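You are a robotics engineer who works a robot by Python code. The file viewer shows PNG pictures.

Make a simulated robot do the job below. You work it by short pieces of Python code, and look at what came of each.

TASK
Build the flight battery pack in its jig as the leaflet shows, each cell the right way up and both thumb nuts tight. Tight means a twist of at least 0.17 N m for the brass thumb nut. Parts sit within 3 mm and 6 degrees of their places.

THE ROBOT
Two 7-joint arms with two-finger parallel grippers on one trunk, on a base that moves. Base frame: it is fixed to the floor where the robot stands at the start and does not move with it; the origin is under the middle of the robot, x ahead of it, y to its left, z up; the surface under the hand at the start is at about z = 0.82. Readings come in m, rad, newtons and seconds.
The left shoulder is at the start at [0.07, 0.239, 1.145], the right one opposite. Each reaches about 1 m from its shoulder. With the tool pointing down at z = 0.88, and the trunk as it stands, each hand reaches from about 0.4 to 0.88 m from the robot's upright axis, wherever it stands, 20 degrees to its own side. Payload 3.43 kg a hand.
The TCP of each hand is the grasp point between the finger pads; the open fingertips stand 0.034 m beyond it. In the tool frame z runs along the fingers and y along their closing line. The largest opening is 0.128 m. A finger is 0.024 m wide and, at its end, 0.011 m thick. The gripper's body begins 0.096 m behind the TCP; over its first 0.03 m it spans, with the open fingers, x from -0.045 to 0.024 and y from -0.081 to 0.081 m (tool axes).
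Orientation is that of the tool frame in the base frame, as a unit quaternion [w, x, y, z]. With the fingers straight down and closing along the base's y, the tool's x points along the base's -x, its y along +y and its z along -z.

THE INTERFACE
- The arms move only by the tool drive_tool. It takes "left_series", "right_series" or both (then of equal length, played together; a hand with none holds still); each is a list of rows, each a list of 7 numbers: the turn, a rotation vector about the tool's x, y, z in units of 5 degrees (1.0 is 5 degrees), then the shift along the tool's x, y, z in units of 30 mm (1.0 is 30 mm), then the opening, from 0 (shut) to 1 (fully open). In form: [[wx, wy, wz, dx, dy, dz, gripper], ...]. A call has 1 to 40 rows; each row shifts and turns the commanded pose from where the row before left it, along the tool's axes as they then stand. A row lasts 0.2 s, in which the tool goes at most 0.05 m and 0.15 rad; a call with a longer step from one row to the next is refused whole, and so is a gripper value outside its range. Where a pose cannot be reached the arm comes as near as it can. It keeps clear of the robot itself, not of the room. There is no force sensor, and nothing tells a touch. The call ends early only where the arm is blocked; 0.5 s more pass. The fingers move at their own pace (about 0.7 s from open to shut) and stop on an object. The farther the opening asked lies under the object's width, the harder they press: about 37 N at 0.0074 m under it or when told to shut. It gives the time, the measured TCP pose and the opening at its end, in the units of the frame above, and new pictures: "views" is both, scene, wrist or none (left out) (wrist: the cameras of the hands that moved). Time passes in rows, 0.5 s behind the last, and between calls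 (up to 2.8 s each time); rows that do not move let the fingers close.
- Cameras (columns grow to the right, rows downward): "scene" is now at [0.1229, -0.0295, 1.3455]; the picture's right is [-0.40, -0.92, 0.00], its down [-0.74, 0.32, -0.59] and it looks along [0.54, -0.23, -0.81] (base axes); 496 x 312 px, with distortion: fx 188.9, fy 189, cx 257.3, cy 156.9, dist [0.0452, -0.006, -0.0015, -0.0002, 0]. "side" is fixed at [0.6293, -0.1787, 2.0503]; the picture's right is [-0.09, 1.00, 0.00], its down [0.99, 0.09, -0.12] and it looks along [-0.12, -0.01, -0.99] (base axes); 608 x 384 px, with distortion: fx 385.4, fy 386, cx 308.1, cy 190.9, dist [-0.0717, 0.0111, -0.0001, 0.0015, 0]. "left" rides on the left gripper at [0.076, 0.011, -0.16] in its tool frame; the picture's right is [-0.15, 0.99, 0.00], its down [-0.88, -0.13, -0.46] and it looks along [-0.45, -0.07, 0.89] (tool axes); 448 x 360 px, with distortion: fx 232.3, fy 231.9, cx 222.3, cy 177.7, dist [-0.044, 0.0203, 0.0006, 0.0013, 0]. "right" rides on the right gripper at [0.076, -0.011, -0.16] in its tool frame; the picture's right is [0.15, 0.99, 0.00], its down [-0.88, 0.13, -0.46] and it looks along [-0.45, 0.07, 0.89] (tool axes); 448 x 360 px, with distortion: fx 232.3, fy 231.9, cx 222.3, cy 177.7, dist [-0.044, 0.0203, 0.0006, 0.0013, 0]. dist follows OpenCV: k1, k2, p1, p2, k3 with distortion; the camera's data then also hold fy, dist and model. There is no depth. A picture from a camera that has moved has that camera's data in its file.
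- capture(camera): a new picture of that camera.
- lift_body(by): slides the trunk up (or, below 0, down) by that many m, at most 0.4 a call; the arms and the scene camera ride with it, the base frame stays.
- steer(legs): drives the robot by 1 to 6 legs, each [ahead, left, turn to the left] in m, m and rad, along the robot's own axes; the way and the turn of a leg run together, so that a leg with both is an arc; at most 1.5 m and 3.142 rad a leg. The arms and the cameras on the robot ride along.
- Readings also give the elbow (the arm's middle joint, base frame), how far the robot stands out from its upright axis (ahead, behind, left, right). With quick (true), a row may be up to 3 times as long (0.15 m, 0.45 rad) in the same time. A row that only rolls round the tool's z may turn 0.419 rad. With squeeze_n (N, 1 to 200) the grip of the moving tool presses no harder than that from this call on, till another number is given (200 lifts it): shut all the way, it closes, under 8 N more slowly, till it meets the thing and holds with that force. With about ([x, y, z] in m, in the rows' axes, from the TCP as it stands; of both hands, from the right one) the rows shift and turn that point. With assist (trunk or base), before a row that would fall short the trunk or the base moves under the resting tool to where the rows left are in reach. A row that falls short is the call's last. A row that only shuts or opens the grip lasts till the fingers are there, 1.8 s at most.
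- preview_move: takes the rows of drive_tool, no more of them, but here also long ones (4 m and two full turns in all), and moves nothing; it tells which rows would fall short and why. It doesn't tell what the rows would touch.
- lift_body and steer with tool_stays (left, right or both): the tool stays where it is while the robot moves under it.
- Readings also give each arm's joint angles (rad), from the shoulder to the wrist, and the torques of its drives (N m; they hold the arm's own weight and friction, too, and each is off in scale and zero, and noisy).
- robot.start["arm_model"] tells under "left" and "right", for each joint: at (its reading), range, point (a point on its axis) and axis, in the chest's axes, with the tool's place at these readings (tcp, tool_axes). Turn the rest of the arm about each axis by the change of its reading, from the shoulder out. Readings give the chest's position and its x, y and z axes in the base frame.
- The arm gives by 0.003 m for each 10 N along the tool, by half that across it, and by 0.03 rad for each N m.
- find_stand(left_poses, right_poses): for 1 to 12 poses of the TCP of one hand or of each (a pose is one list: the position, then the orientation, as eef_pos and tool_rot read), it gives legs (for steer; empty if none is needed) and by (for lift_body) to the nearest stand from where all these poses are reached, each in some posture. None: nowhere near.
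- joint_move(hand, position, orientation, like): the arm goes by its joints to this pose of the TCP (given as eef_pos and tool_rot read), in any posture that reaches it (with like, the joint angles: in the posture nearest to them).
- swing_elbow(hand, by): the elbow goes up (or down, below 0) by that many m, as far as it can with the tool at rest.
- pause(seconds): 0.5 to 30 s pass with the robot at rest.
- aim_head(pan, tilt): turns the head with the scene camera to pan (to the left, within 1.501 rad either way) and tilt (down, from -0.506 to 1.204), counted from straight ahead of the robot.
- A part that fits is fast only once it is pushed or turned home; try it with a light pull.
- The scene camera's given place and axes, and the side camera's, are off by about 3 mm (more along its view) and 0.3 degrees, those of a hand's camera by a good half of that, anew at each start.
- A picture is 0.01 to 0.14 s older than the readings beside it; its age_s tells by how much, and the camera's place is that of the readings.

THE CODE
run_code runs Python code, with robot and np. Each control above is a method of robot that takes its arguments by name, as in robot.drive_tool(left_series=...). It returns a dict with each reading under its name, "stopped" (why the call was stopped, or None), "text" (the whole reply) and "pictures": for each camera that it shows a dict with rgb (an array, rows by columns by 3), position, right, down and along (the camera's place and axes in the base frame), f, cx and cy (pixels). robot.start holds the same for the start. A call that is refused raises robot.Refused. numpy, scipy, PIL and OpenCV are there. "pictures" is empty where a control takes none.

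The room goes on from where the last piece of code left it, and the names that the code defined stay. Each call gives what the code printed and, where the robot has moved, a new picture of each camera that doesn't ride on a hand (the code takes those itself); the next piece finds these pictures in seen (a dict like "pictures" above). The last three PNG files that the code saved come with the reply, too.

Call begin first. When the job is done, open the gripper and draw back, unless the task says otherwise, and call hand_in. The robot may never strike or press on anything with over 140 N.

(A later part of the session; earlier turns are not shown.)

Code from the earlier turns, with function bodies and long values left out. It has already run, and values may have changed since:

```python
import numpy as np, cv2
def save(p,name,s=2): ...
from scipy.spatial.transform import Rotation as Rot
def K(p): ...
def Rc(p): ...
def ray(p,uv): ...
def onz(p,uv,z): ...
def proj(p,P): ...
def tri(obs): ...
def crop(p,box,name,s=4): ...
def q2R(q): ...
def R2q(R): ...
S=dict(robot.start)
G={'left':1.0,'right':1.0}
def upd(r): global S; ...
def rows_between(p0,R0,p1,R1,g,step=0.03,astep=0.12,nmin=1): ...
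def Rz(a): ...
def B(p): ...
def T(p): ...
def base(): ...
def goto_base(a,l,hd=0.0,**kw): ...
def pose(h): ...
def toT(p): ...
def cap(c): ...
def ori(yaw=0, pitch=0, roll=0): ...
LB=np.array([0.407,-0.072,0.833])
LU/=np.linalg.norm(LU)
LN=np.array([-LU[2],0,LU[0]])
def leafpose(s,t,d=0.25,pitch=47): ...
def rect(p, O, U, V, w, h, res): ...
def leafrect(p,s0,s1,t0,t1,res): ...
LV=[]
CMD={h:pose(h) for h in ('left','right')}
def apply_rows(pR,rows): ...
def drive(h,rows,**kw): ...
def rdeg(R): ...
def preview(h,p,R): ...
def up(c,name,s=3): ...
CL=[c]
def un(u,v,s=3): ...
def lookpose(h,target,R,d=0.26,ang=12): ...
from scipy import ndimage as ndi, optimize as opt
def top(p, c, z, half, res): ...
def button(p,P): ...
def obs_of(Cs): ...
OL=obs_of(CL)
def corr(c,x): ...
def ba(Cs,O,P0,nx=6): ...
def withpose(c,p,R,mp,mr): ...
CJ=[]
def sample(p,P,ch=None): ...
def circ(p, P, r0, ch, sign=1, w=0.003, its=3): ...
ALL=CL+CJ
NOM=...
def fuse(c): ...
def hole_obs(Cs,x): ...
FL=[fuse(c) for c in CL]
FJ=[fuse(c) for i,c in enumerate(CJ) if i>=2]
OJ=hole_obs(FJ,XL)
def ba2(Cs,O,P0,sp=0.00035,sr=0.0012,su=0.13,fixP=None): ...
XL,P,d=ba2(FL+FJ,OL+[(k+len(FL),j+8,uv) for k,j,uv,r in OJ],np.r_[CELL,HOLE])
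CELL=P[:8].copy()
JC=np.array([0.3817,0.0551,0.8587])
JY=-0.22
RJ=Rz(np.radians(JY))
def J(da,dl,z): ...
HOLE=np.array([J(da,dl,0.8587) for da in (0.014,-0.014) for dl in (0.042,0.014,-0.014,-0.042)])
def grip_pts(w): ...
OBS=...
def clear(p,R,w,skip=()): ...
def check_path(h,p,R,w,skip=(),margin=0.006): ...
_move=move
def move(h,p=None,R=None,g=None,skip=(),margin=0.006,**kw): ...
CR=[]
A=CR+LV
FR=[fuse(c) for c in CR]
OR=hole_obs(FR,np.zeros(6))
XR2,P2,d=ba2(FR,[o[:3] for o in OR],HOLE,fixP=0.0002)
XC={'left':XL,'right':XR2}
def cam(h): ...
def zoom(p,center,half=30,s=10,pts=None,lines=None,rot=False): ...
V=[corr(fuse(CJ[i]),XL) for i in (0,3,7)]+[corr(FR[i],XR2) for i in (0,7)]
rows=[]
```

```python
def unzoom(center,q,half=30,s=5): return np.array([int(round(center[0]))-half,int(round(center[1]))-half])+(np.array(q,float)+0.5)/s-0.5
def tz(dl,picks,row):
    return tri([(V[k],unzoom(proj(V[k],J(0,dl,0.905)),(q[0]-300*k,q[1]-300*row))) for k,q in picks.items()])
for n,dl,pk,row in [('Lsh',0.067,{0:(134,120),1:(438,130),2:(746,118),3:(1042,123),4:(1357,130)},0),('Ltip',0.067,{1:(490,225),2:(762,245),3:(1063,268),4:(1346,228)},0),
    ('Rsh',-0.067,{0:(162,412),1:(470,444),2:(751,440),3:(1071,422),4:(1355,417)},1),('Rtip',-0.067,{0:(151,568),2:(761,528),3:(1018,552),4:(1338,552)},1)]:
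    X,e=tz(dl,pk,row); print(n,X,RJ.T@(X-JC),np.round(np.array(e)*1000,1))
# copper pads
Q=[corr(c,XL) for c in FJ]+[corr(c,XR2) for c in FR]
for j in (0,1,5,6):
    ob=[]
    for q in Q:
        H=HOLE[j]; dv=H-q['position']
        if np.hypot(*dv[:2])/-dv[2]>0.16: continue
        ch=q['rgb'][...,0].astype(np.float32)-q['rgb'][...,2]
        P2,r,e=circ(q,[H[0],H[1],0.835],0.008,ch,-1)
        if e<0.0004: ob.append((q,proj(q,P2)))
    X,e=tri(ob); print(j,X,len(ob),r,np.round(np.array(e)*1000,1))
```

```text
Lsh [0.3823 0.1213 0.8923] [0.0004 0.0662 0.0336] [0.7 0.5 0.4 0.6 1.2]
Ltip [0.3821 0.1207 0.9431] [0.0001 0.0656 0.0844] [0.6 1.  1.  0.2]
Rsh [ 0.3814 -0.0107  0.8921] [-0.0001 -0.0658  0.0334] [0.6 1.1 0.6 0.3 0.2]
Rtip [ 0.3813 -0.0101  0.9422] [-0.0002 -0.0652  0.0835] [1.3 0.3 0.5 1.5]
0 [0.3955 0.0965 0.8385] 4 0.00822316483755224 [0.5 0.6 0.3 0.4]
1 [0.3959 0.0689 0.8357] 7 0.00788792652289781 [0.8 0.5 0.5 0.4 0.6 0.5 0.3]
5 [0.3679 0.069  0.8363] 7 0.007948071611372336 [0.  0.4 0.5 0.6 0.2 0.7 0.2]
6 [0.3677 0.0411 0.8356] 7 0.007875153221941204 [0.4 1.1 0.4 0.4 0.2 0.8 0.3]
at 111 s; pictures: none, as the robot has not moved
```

```python
def est(h,k=0.7):
    c=cam(h); p,R=CMD[h]; dp=c['tcp']-p; dr=Rot.from_matrix(c['Rt']@R.T).as_rotvec()
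    CMD[h]=(p+k*dp,Rot.from_rotvec(k*dr).as_matrix()@R)
    return c,dp,np.degrees(dr)
def settle(h,p=None,R=None,n=2,verbose=True,**kw):
    p=CMD[h][0].copy() if p is None else np.array(p,float); R=CMD[h][1].copy() if R is None else R
    move(h,p,R,quiet=True,hold=1,**kw)
    for i in range(n):
        c,dp,dr=est(h,0.8 if i==0 else 0.5)
        if verbose: print(' ',h,'off',np.round(dp*1000,1),np.round(dr,2))
        move(h,p,R,quiet=True,hold=1,**kw)
    c=cam(h)
    if verbose: print(' ',h,'now',c['tcp'],np.round((c['tcp']-p)*1000,1),np.round(rdeg(c['Rt']@R.T),2),'w',S[h+'_gripper_width'])
    return c
def grip(h,w,hold=1,**kw):
    G[h]=float(np.clip(w/0.128,0,1)); r=drive(h,[[0,0,0,0,0,0,G[h]]]*(1+hold),**kw); print(h,'width',S[h+'_gripper_width']); return r
def ring(P,r,n=40):
    th=np.linspace(0,2*np.pi,n+1); return np.array(P)+r*np.c_[np.cos(th),np.sin(th),0*th]
move('right',[0.30,-0.15,1.12],ori(0,0))
RY90=ori(90+JY,0)
move('left',[CELL[0][0],CELL[0][1],0.97],RY90,g=0.036/0.128)
c=settle('left',[CELL[0][0],CELL[0][1],0.935],RY90,skip=('cells',))
print(RJ.T@(onz(c,button(c,CELL[0]),CELL[0][2])-c['tcp']))
save(zoom(c,proj(c,CELL[0]),60,8,lines=[ring(CELL[0]-[0,0,0.001],0.0105)],rot=True),'a.png',1)
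```

```text
right at [ 0.2986 -0.1506  1.1208] err mm [-1.4 -0.6  0.8] deg [-0.02  0.11 -0.13] w 0.1281
left at [0.3663 0.2705 0.9727] err mm [-2.8  0.4  2.7] deg [ 0.48 -0.31 -0.02] w 0.0361
  left off [-3.8  0.7  2.2] [ 0.46 -0.28 -0.09]
  left off [ 0.1 -0.   0.6] [-0.11 -0.12 -0.1 ]
  left now [0.3691 0.2699 0.935 ] [ 0.  -0.2  0. ] [-0.1  -0.07  0.31] w 0.0361
[-0.0001 -0.0006 -0.0407]
at 119 s; pictures: scene, side, a.png
```

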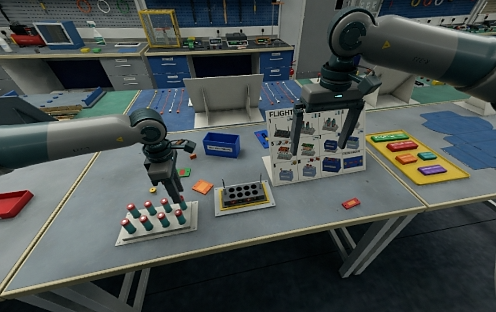

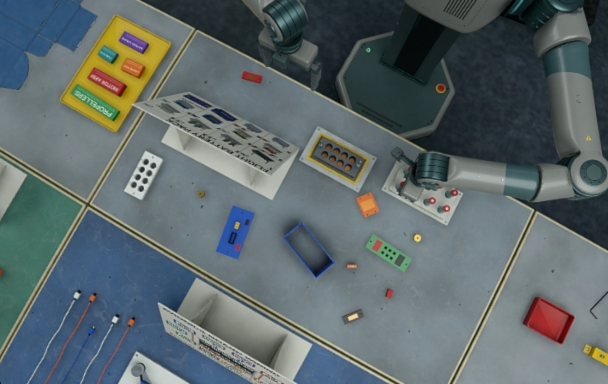

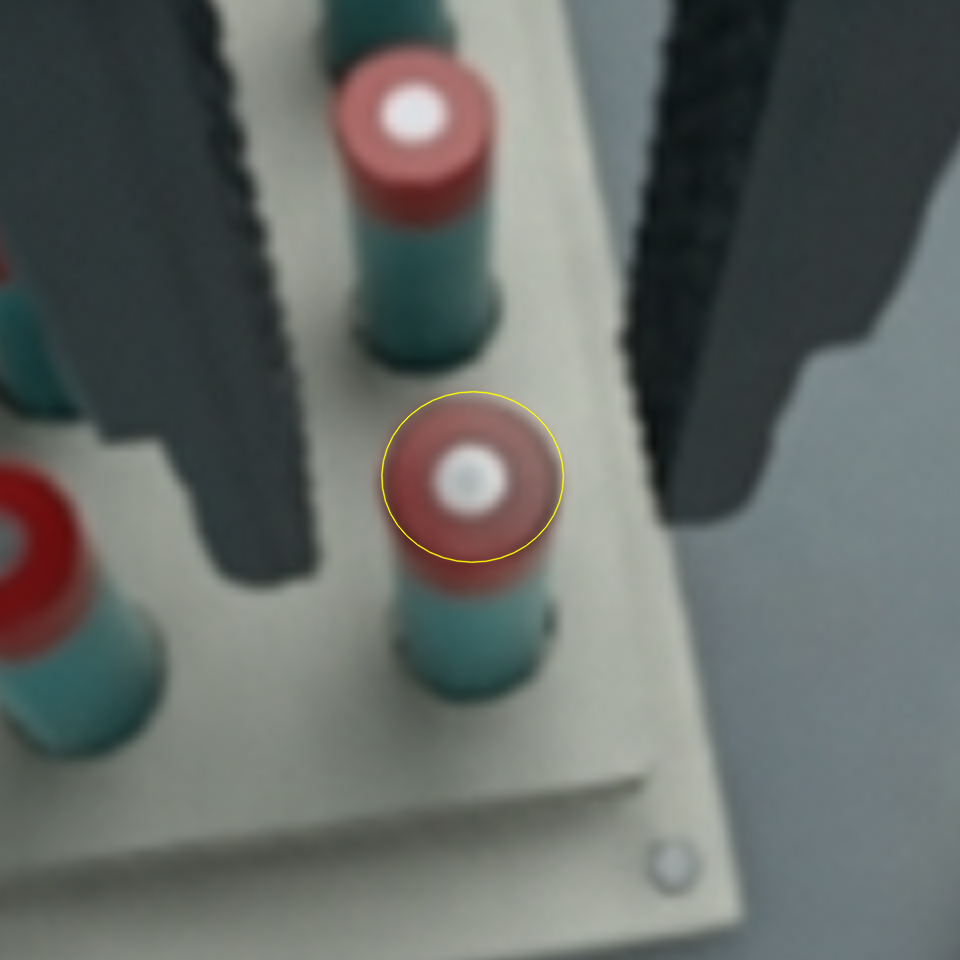

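```python
sk=('cells',)
c0=settle('left',[CELL[0][0],CELL[0][1],0.894-0.012+0.034],RY90,n=1,skip=sk,step=0.01)
grip('left',0,hold=2,squeeze_n=30)
c1=cam('left'); print(c1['tcp'],rdeg(c1['Rt']@RY90.T))
move('left',CMD['left'][0]+[0,0,0.03],skip=sk,step=0.008)
move('left',CMD['left'][0]+[0,0,0.09],skip=sk,hold=1)
c2=cam('left')
def cell_lines(c,ztop,x=0,y=0,L=0.07):
    return [c['tcp']+ring([x,y,z],0.0105)@c['Rt'].T for z in (ztop+0.001,ztop+L)]
ims=[zoom(c,proj(c,c['tcp']+c['Rt']@[0,0,0.05]),40,7,lines=cell_lines(c,0.022),rot=True) for c in (c0,c1,c2)]
save(np.hstack(ims),'a.png',1)
for c in (c0,c1,c2):
    Pt=c['tcp']+c['Rt']@[0,0,0.022]; b=button(c,Pt); print(b, None if b is None else c['Rt'].T@(onz(c,b,Pt[2])-c['tcp']))
```

```text
left off [ 1.2  0.1 -0.6] [-0.05 -0.09  0.43]
  left now [0.3684 0.2706 0.9151] [-0.7  0.5 -0.9] [ 0.04  0.07 -0.03] w 0.0361
left width 0.0196
[0.3689 0.2708 0.9148] [ 0.03    0.1662 -0.1107]
left at [0.3678 0.269  0.9469] err mm [-1.2 -1.1  0.9] deg [ 0.03  0.25 -0.12] w 0.0196
left at [0.3691 0.2683 1.036 ] err mm [ 0.1 -1.8  0. ] deg [ 0.03  0.25 -0.12] w 0.0196
[222.6789 160.7264] [-0.0005 -0.0006  0.022 ]
[223.0989 160.9449] [-0.0008 -0.0003  0.022 ]
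[223.086  160.8692] [-0.0007 -0.0003  0.022 ]
at 125 s; pictures: scene, side, a.png
```

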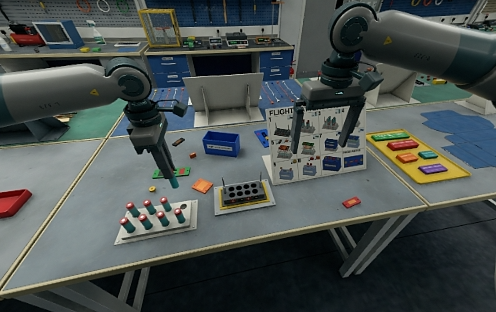

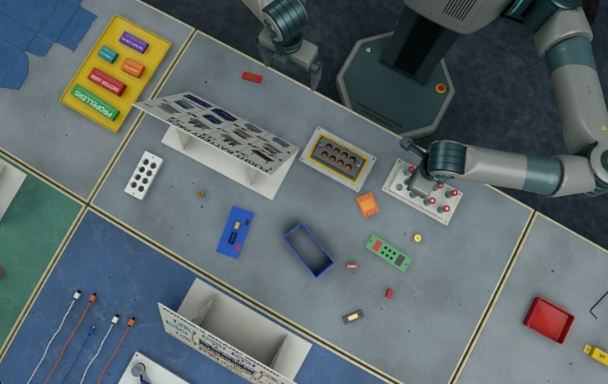

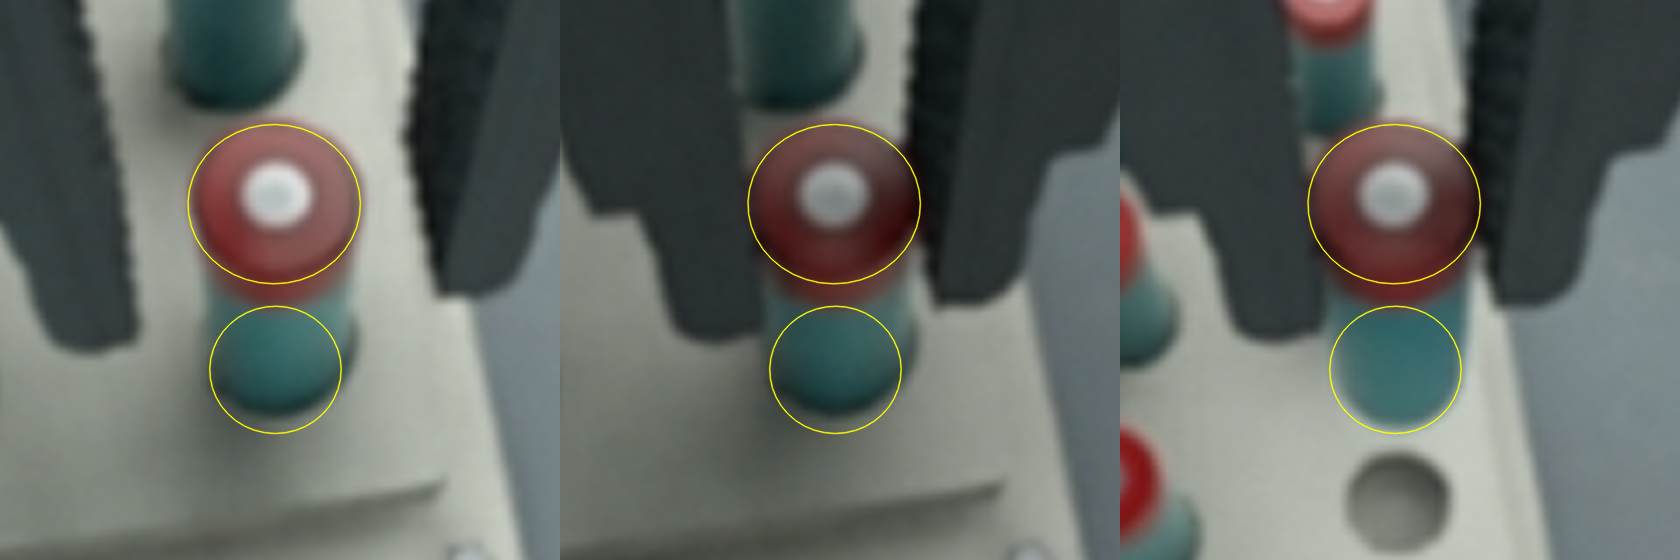

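```python
def hole_off(c,js):
    ch=c['rgb'][...,2].astype(np.float32); D=[]
    for j in js:
        uv=proj(c,HOLE[j])
        if not(15<uv[0]<432 and 15<uv[1]<200): continue
        P2,r,e=circ(c,HOLE[j],0.0112,ch,w=0.0022)
        if e<0.00022 and 0.0107<r<0.0118: D.append(np.r_[P2[:2]-HOLE[j][:2],j/1000])
    return np.array(D)
def showcell(c,j,off,zb,name='a.png'):
    Pb=c['tcp']+c['Rt']@[off[0],off[1],zb]
    a=zoom(c,proj(c,HOLE[j]),45,9,lines=[ring(Pb,0.0105)]+[ring(H,0.0112) for H in HOLE],rot=True); b=zoom(c,proj(c,HOLE[j]),45,9,rot=True)
    save(np.hstack([a,b]),name,1)
off=np.array([-0.0004,-0.0002]); zb=0.091
def cell_target(j,R,off,zb,h): return HOLE[j]+[0,0,h]-R@np.array([off[0],off[1],zb])
move('left',[HOLE[0][0],HOLE[0][1]+0.0,1.05],RY90)
move('left',cell_target(0,RY90,off,zb,0.03),RY90,skip=('studL',))
c=settle('left',cell_target(0,RY90,off,zb,0.003),RY90,skip=('studL',),step=0.01)
print(hole_off(c,range(8))*1000)
showcell(c,0,off,zb)
```

```text
left at [0.3974 0.0962 1.0496] err mm [ 1.6 -0.9 -0.4] deg [ 0.03  0.25 -0.12] w 0.0196
left at [0.3965 0.0937 0.9795] err mm [ 0.8 -3.  -0.2] deg [ 0.03  0.25 -0.12] w 0.0196
  left off [-0.3 -0.4 -1.2] [ 0.06  0.25 -0.07]
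  left off [-0.1 -0.1  1.1] [ 0.03  0.17 -0.21]
  left now [0.3956 0.0967 0.9539] [-0.1  0.   1.2] [ 0.03  0.17 -0.08] w 0.0196
[[-0.1111 -0.4813  1.    ]
 [-0.2347 -0.46    2.    ]
 [-0.3214 -0.5841  3.    ]
 [-0.4946 -0.705   4.    ]
 [-0.4292 -0.3436  5.    ]
 [-0.3824 -0.5287  7.    ]]
at 131 s; pictures: scene, side, a.png
```

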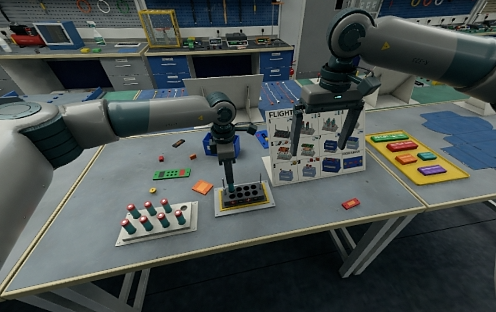

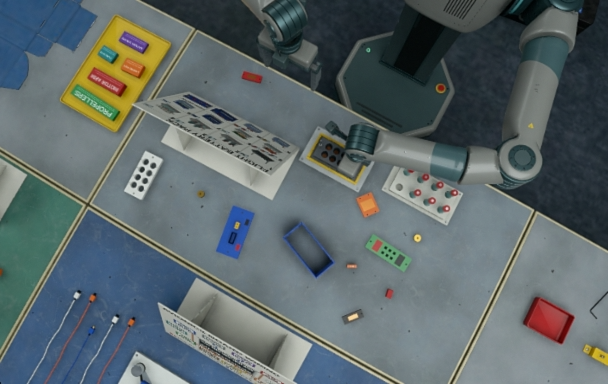

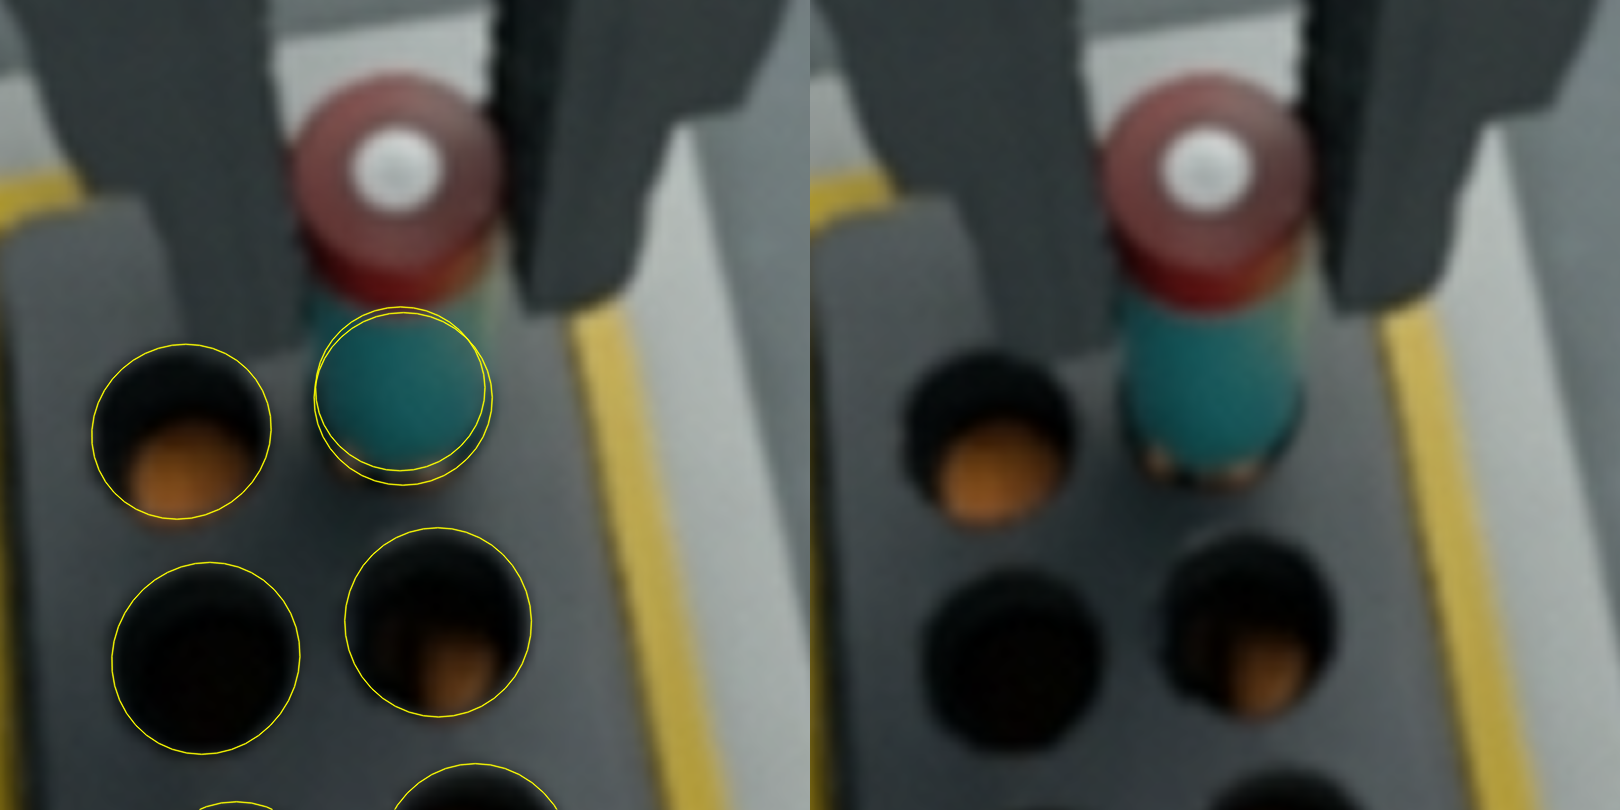

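```python
def align_cell(h,j,off,zb,js,c=None):
    c=c or cam(h); D=hole_off(c,js); d=np.median(D[:,:2],0) if len(D) else np.zeros(2)
    Pb=c['tcp']+c['Rt']@[off[0],off[1],zb]; e=HOLE[j][:2]+d-Pb[:2]
    print('  holes',len(D),np.round(d*1000,2),'needed shift',np.round(e*1000,2),'height',round((Pb[2]-HOLE[j][2])*1000,1)); return e,c
def shift(h,d,**kw):
    kw.setdefault('skip','all'); kw.setdefault('hold',1); kw.setdefault('quiet',True)
    return move(h,CMD[h][0]+np.array(d,float),**kw)
def lag(h):
    c=cam(h); d=c['tcp']-CMD[h][0]; print('  lag mm',np.round(d*1000,1),np.round(rdeg(c['Rt']@CMD[h][1].T),2),'z',round(c['tcp'][2],4),'w',S[h+'_gripper_width']); return c
e,c=align_cell('left',0,off,zb,range(1,8),c)
shift('left',[e[0],e[1],-0.001])
e,c=align_cell('left',0,off,zb,range(1,8))
shift('left',[0,0,-0.008],step=0.002)
c=lag('left'); showcell(c,0,off,zb)
```

```text
holes 6 [-0.35 -0.5 ] needed shift [-0.01 -0.56] height 4.2
  holes 7 [ 0.39 -0.25] needed shift [ 0.01 -0.06] height 1.7
  lag mm [ 0.2 -0.2  1.1] [ 0.32  0.39 -0.1 ] z 0.9448 w 0.0196
at 132 s; pictures: scene, side, a.png
```

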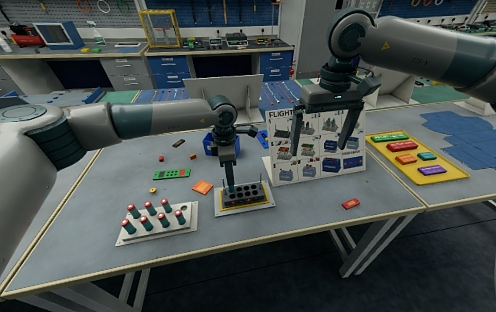

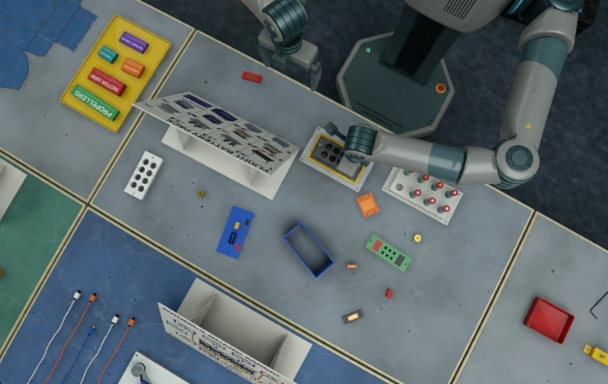

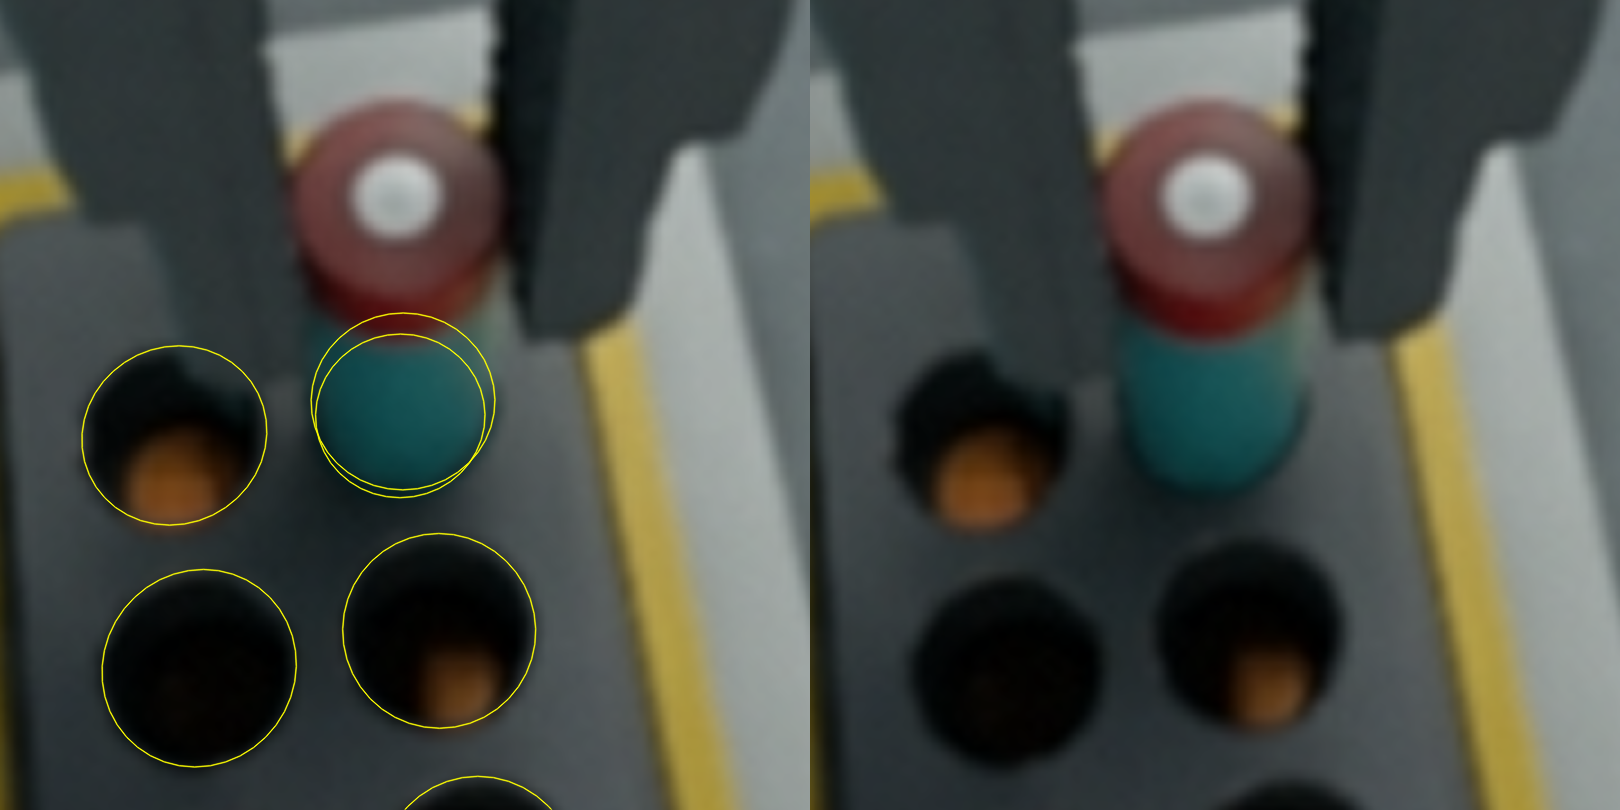

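```python
def btn(c,z=0.021):
    Pt=c['tcp']+c['Rt']@[0,0,z]; b=button(c,Pt); return None if b is None else np.round(c['Rt'].T@(onz(c,b,Pt[2])-c['tcp'])*1000,2)
shift('left',[0,0,-0.012],step=0.003); c=lag('left'); print(btn(c))
for i in range(5):
    shift('left',[0,0,-0.002]); c=lag('left'); print(btn(c),S['left_joint torques'])
showcell(c,0,off,zb)
```

```text
lag mm [ 0.3 -0.1  0.6] [-0.02  0.14 -0.05] z 0.9323 w 0.0196
None
  lag mm [0.5 0.5 0.8] [-0.1   0.21 -0.1 ] z 0.9305 w 0.0196
[-0.22 -0.3  21.  ] [30.61, 0.37, 7.9, 1.14, -0.71, -0.94, 0.31]
  lag mm [-0.1 -0.6  1.7] [ 0.01  0.06 -0.07] z 0.9294 w 0.0196
[-0.19 -0.29 21.  ] [30.63, -1.13, 7.72, 3.09, -0.67, -1.0, 0.34]
  lag mm [-0.3  0.3  1.3] [-0.01  0.05 -0.09] z 0.927 w 0.0196
[-0.26 -0.34 21.  ] [29.4, -1.11, 7.92, 2.68, -0.48, -1.12, 0.32]
  lag mm [-0.4  0.2  3.3] [ 0.01 -0.04 -0.05] z 0.927 w 0.0196
[-0.18 -0.32 21.  ] [28.31, -1.01, 7.42, 2.77, -0.35, -1.3, 0.4]
  lag mm [-0.9 -0.1  4.6] [ 0.   -0.06 -0.04] z 0.9263 w 0.0196
[-0.21 -0.36 21.  ] [25.56, -0.9, 5.49, 3.13, -0.43, -1.5, 0.29]
at 136 s; pictures: scene, side, a.png
```

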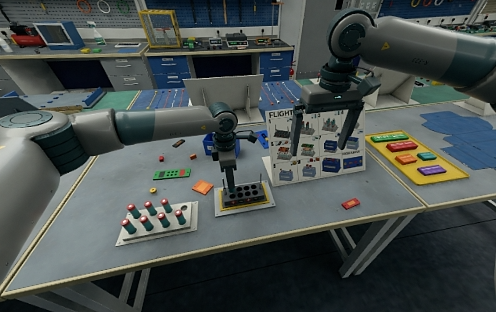

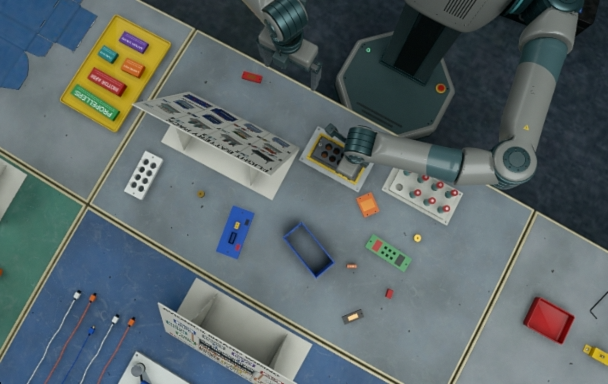

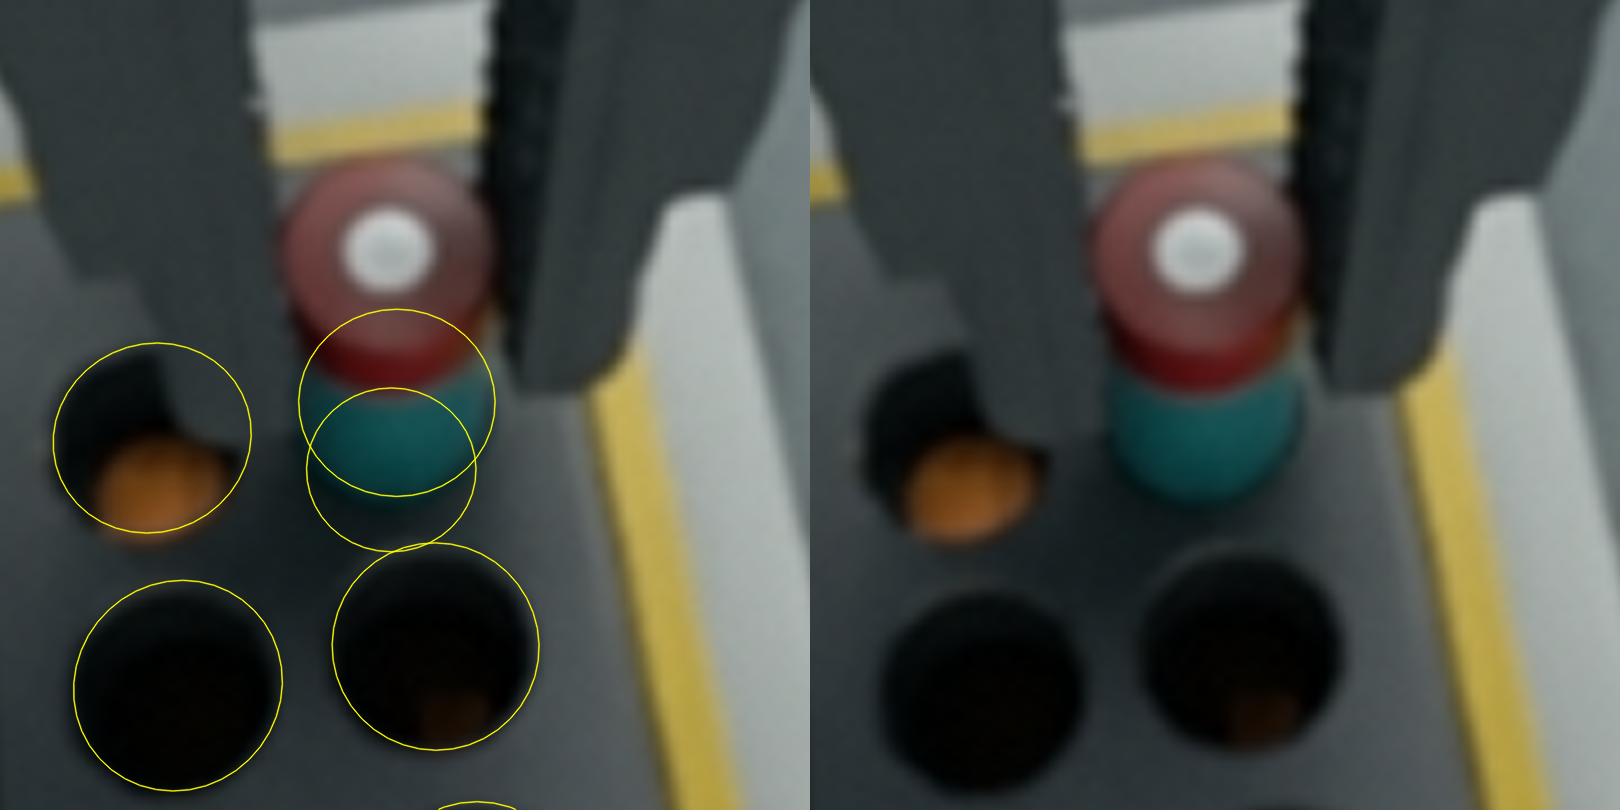

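```python
shift('left',[0,0,0.003]); grip('left',0.028); shift('left',[0,0,0.03],step=0.01)
OBS['incells']=([0.356,0.001,0.82],[0.407,0.109,0.9065])
def pick_cell(i,depth):
    h='left'; sk=('cells',)
    shift(h,[0,0,max(0,1.0-CMD[h][0][2])])
    move(h,[CELL[i][0],CELL[i][1],0.99],RY90,g=0.036/0.128,quiet=True)
    c=settle(h,[CELL[i][0],CELL[i][1],0.935],RY90,skip=sk,n=1,verbose=False)
    c=settle(h,[CELL[i][0],CELL[i][1],0.894-depth+0.034],RY90,n=1,skip=sk,step=0.01)
    z0=c['tcp'][2]
    grip(h,0,hold=2,squeeze_n=30); c=cam(h); zt=(c['tcp'][2]+z0+CMD[h][0][2])/3-0.8942
    shift(h,[0,0,0.025],step=0.008); shift(h,[0,0,0.09])
    c=cam(h); b=btn(c,zt); print('  top at',round(zt,4),b,'w',S[h+'_gripper_width'])
    assert 0.017<S[h+'_gripper_width']<0.022
    return (np.array([-0.0003,-0.0003]) if b is None else b[:2]/1000),zt+0.07
def over_hole(h,j,R,off,zb,js):
    sk=('studL','studR','incells')
    p=cell_target(j,R,off,zb,0.09); move(h,p,R,quiet=True)
    settle(h,cell_target(j,R,off,zb,0.055),R,n=1,skip=sk,verbose=False)
    c=settle(h,cell_target(j,R,off,zb,0.004),R,n=1,skip=sk,step=0.012)
    for it in range(3):
        e,c=align_cell(h,j,off,zb,js,c if it==0 else None)
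        if np.linalg.norm(e)<0.00025: break
        shift(h,[e[0],e[1],0])
    return c
off,zb=pick_cell(1,0.012)
c=over_hole('left',2,RY90,off,zb,[1,3,4,5,6,7]); showcell(c,2,off,zb)
```

```text
left width 0.0275
  left off [-0.2 -1.1  0.7] [ 0.02 -0.04 -0.08]
  left now [0.3687 0.3192 0.9152] [-0.6 -0.9 -0.8] [ 0.02 -0.04 -0.08] w 0.0361
left width 0.0198
  top at 0.0214 [-0.59 -0.3  21.43] w 0.0198
  left off [-1.3  0.9  1. ] [-0.11  0.06 -0.01]
  left now [0.3969 0.0406 0.9545] [1.5 0.2 0.4] [-0.12  0.12  0.01] w 0.0198
  holes 3 [ 1.39 -0.73] needed shift [ 0.07 -0.72] height 4.4
  holes 2 [ 1.19 -0.46] needed shift [-0.27  0.23] height 3.7
  holes 1 [ 1.2  -0.25] needed shift [-0.2  0.8] height 3.6
at 158 s; pictures: scene, side, a.png
```

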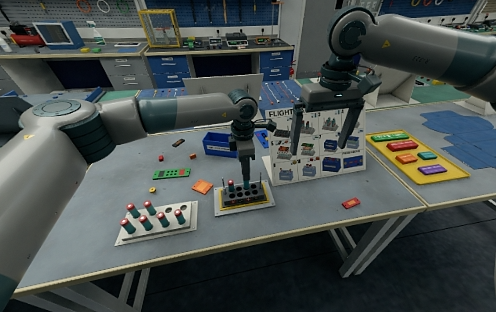

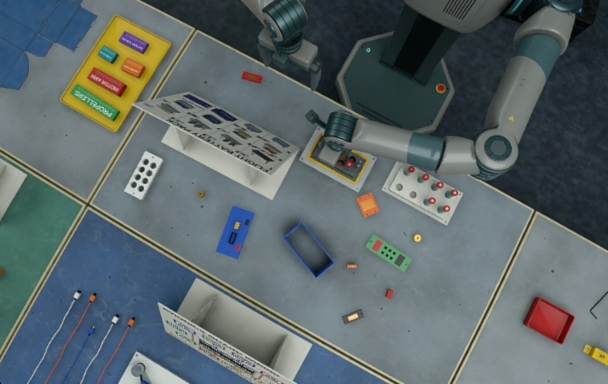

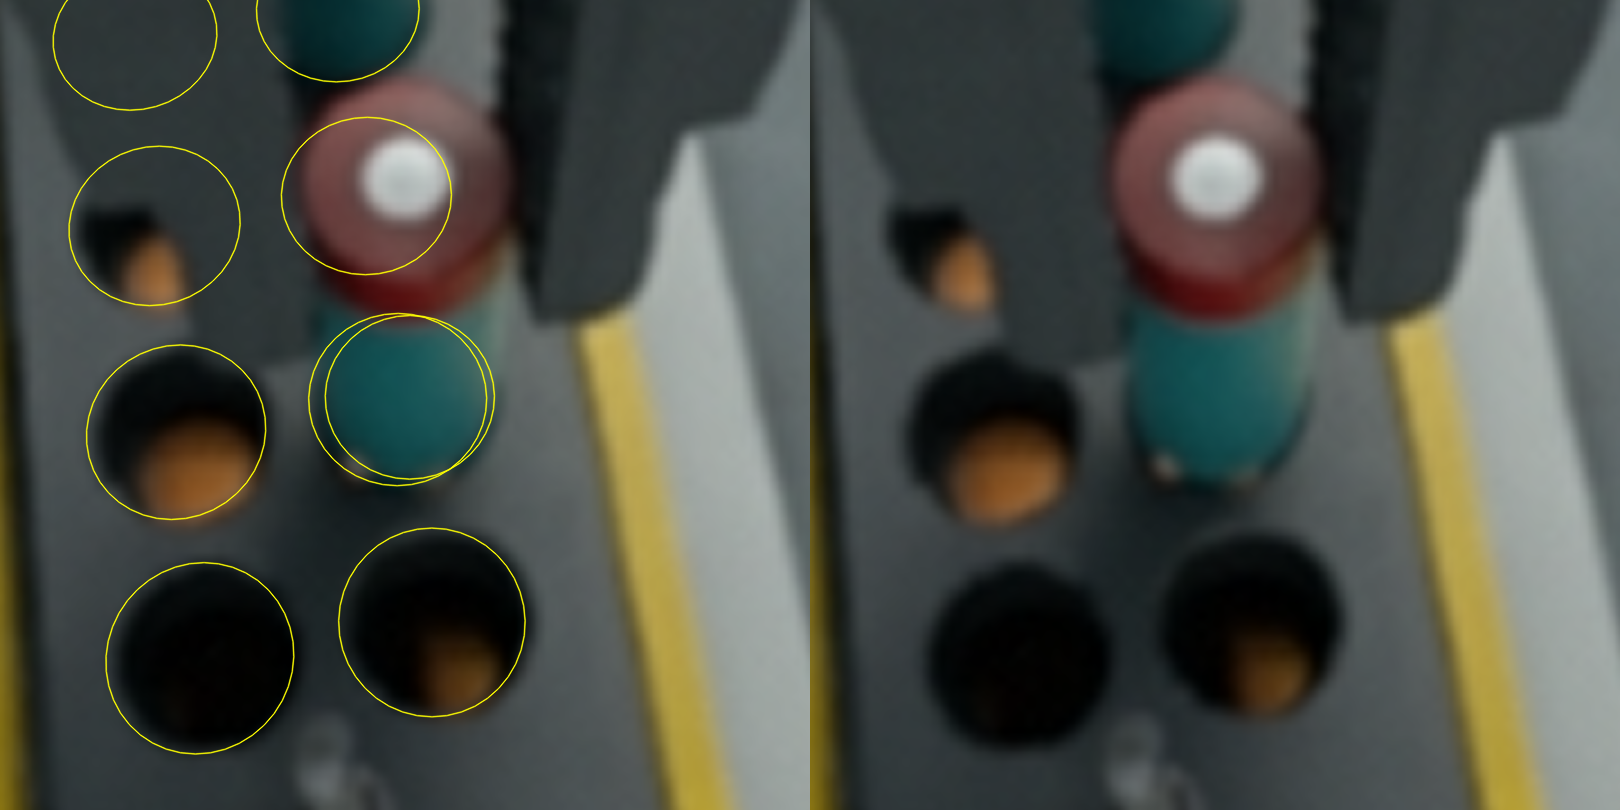

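```python
def insert_cell(h,j,off,zb,js,second):
    e,c=align_cell(h,j,off,zb,js)
    z0=c['tcp'][2]-CMD[h][0][2]
    shift(h,[e[0]*0.7,e[1]*0.7,(HOLE[j][2]+zb+0.002)-CMD[h][0][2]])
    e,c=align_cell(h,j,off,zb,js)
    zt=HOLE[j][2]+zb-0.006
    if np.linalg.norm(e)>0.0004: shift(h,[e[0]*0.6,e[1]*0.6,0])
    shift(h,[0,0,zt-CMD[h][0][2]],step=0.002); c=lag(h); showcell(c,j,off,zb)
    if c['tcp'][2]-CMD[h][0][2]>0.0028: shift(h,[0,0,0.008]); raise RuntimeError('did not enter')
    zt=0.9075+0.034 if second else 0.836+zb-0.002
    shift(h,[0,0,zt-CMD[h][0][2]],step=0.003); c=lag(h)
    if not second: shift(h,[0,0,0.0015])
    grip(h,0.027,hold=2); c=cam(h); shift(h,[0,0,0.03],step=0.01)
    return c
c=insert_cell('left',2,off,zb,[3,6,7],False)
off,zb=pick_cell(2,0.009)
c=over_hole('left',4,RY90,off,zb,[1,3,5,6,7]); showcell(c,4,off,zb,'b.png')
```

```text
holes 3 [-0.1  -1.03] needed shift [0.24 0.27] height 3.1
  holes 2 [ 0.97 -1.37] needed shift [ 0.1  -0.07] height 0.7
  lag mm [ 0.6 -0.4  0.8] [-0.19 -0.12 -0.  ] z 0.9449 w 0.0198
  lag mm [0.9 0.3 1.2] [-0.1   0.04 -0.07] z 0.9266 w 0.0198
left width 0.0266
  left off [-0.9  0.2 -0.3] [-0.02 -0.23 -0.02]
  left now [0.3695 0.3717 0.9178] [ 0.   1.5 -1.2] [-0.03 -0.23  0.02] w 0.0358
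left width 0.0198
  top at 0.0242 [ 0.65 -0.3  24.16] w 0.0198
  left off [ 0.5  0.9 -0. ] [-0.01 -0.02 -0.  ]
  left now [0.368  0.0982 0.9565] [ 0.4  0.4 -0.4] [ 0.03 -0.01  0.02] w 0.0198
  holes 4 [ 0.11 -0.41] needed shift [-0.3  -0.84] height 3.6
  holes 4 [-0.64 -0.83] needed shift [0.09 0.31] height 3.3
  holes 3 [-0.56 -0.86] needed shift [0.13 0.39] height 3.3
at 185 s; pictures: scene, side, a.png, b.png
```

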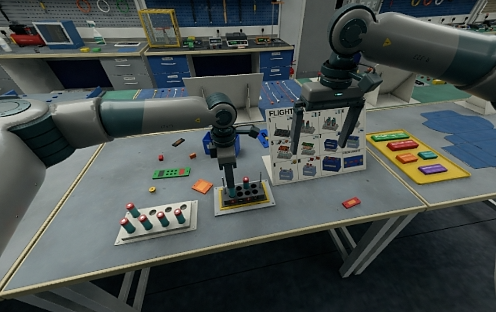

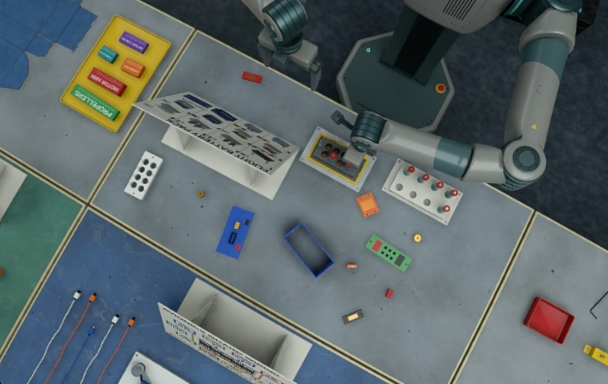

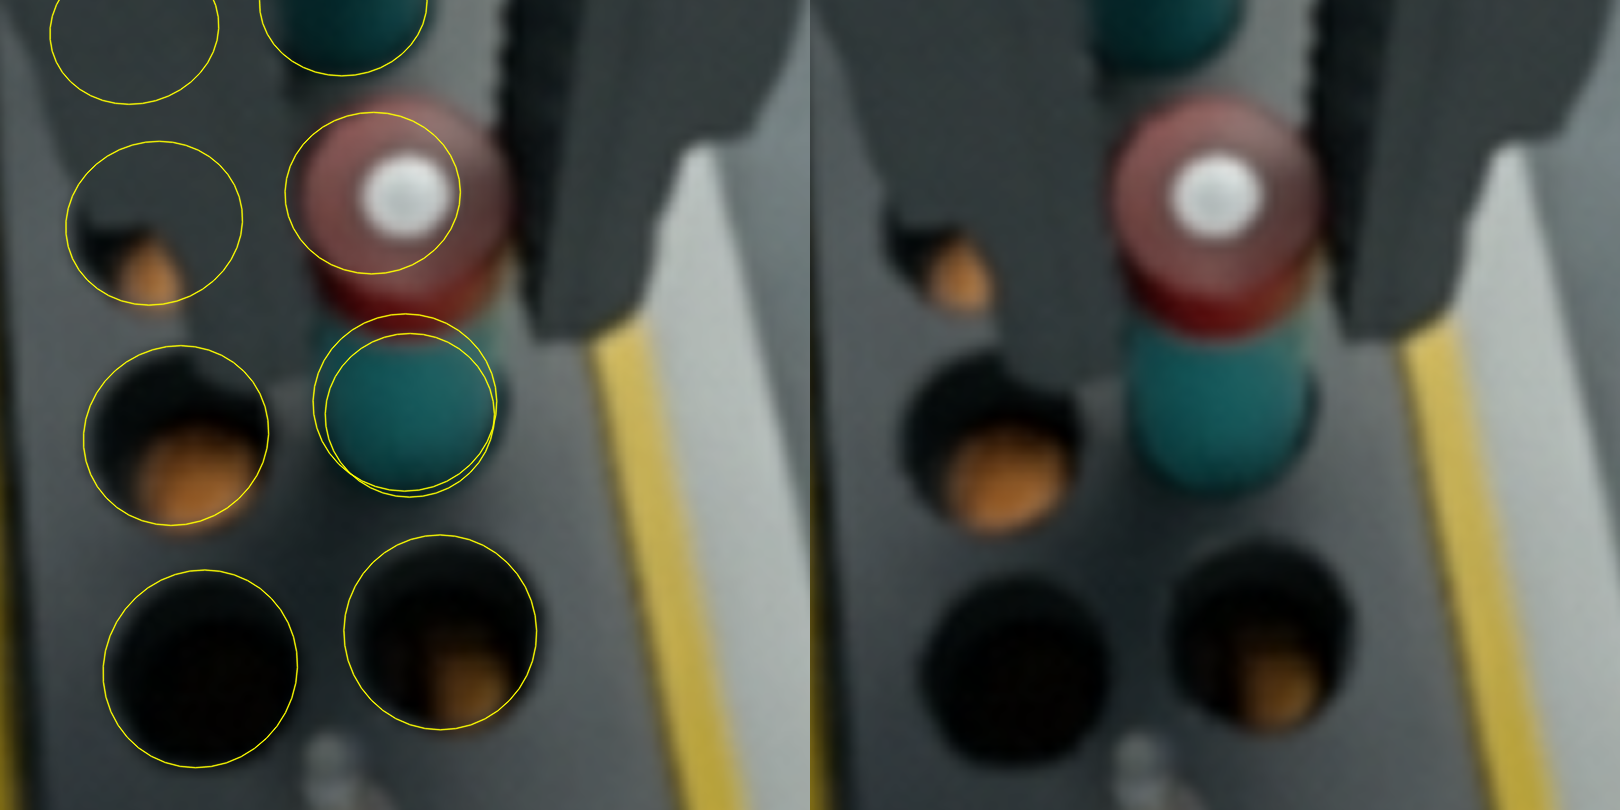

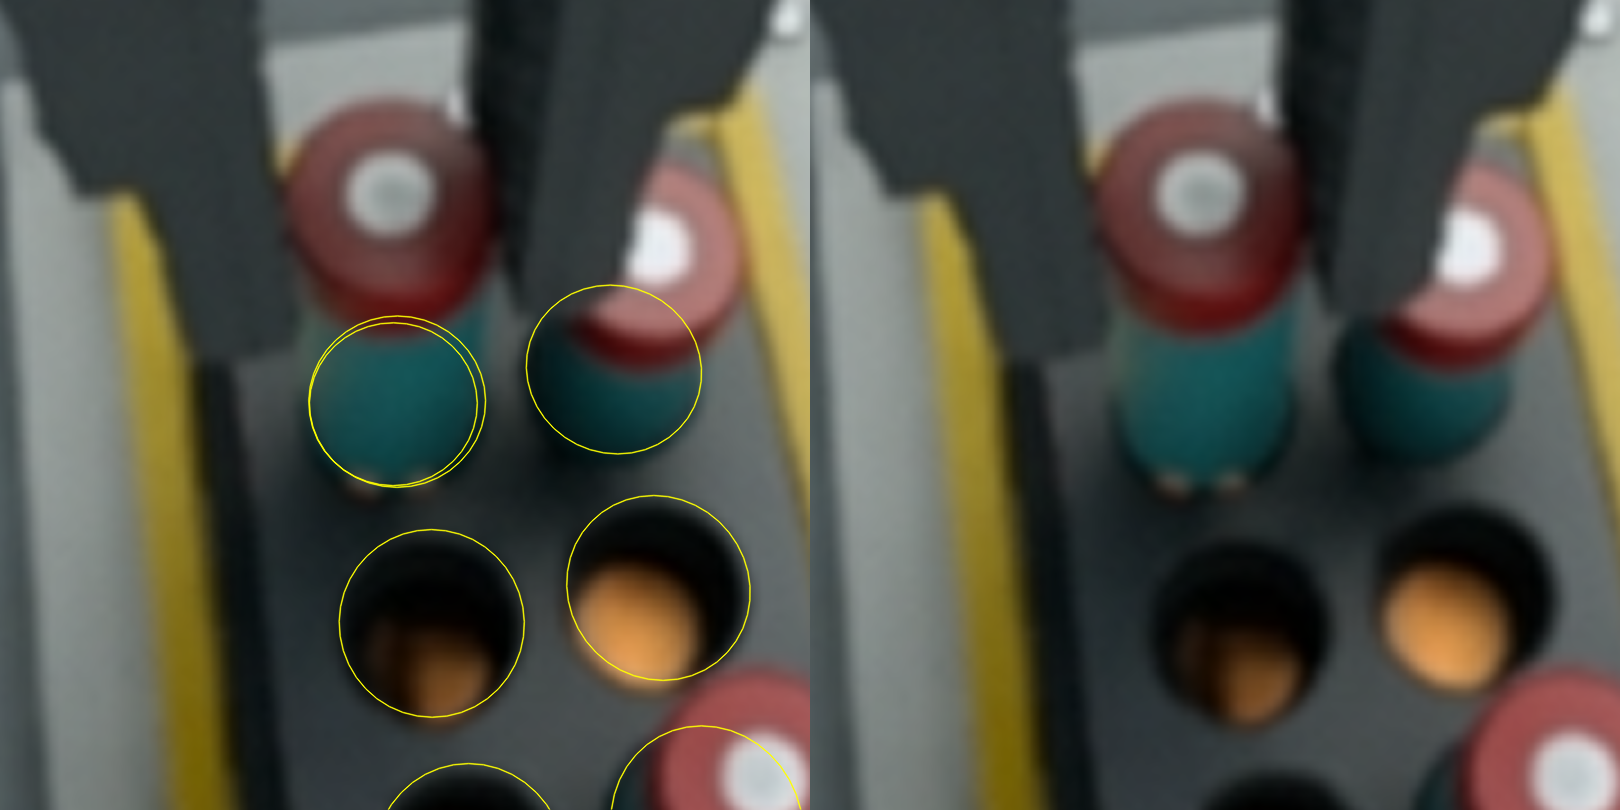

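```python
c=insert_cell('left',4,off,zb,[1,3,5,6,7],True)
c2=cam('left')
save(np.hstack([zoom(q,proj(q,HOLE[4]+[0,0,0.03]),45,9,pts=[H*[1,1,0]+[0,0,0.906] for H in HOLE],rot=True) for q in (c,c2)]),'b.png',1)
off,zb=pick_cell(3,0.009)
c=over_hole('left',6,RY90,off,zb,[1,3,5,7]); showcell(c,6,off,zb,'c.png')
```

```text
holes 3 [-0.52 -0.9 ] needed shift [0.15 0.39] height 3.3
  holes 5 [ 0.23 -0.71] needed shift [-0.46 -0.83] height 1.1
  lag mm [ 0.8 -0.3 -0.3] [-0.03  0.06 -0.  ] z 0.9465 w 0.0198
  lag mm [ 1.  -0.4  0.4] [ 0.05  0.01 -0.01] z 0.9419 w 0.0198
left width 0.0268
  left off [-1.4  1.3 -0.5] [-0.    0.16  0.03]
  left now [0.3698 0.4201 0.9191] [ 0.2 -0.   0.1] [0.02 0.11 0.01] w 0.0358
left width 0.0198
  top at 0.0249 [-0.18 -0.25 24.94] w 0.0198
  left off [-0.4 -1.2 -0.2] [-0.12 -0.1   0.04]
  left now [0.3685 0.0424 0.9589] [1.1 1.4 1.2] [ 0.46 -0.16  0.02] w 0.0198
  holes 3 [ 0.68 -1.5 ] needed shift [-0.68 -3.65] height 5.2
  holes 2 [-0.1  -1.15] needed shift [0.99 0.07] height 3.9
  holes 2 [ 0.83 -1.51] needed shift [-0.14  0.27] height 4.1
at 210 s; pictures: scene, side, a.png, b.png, c.png
```

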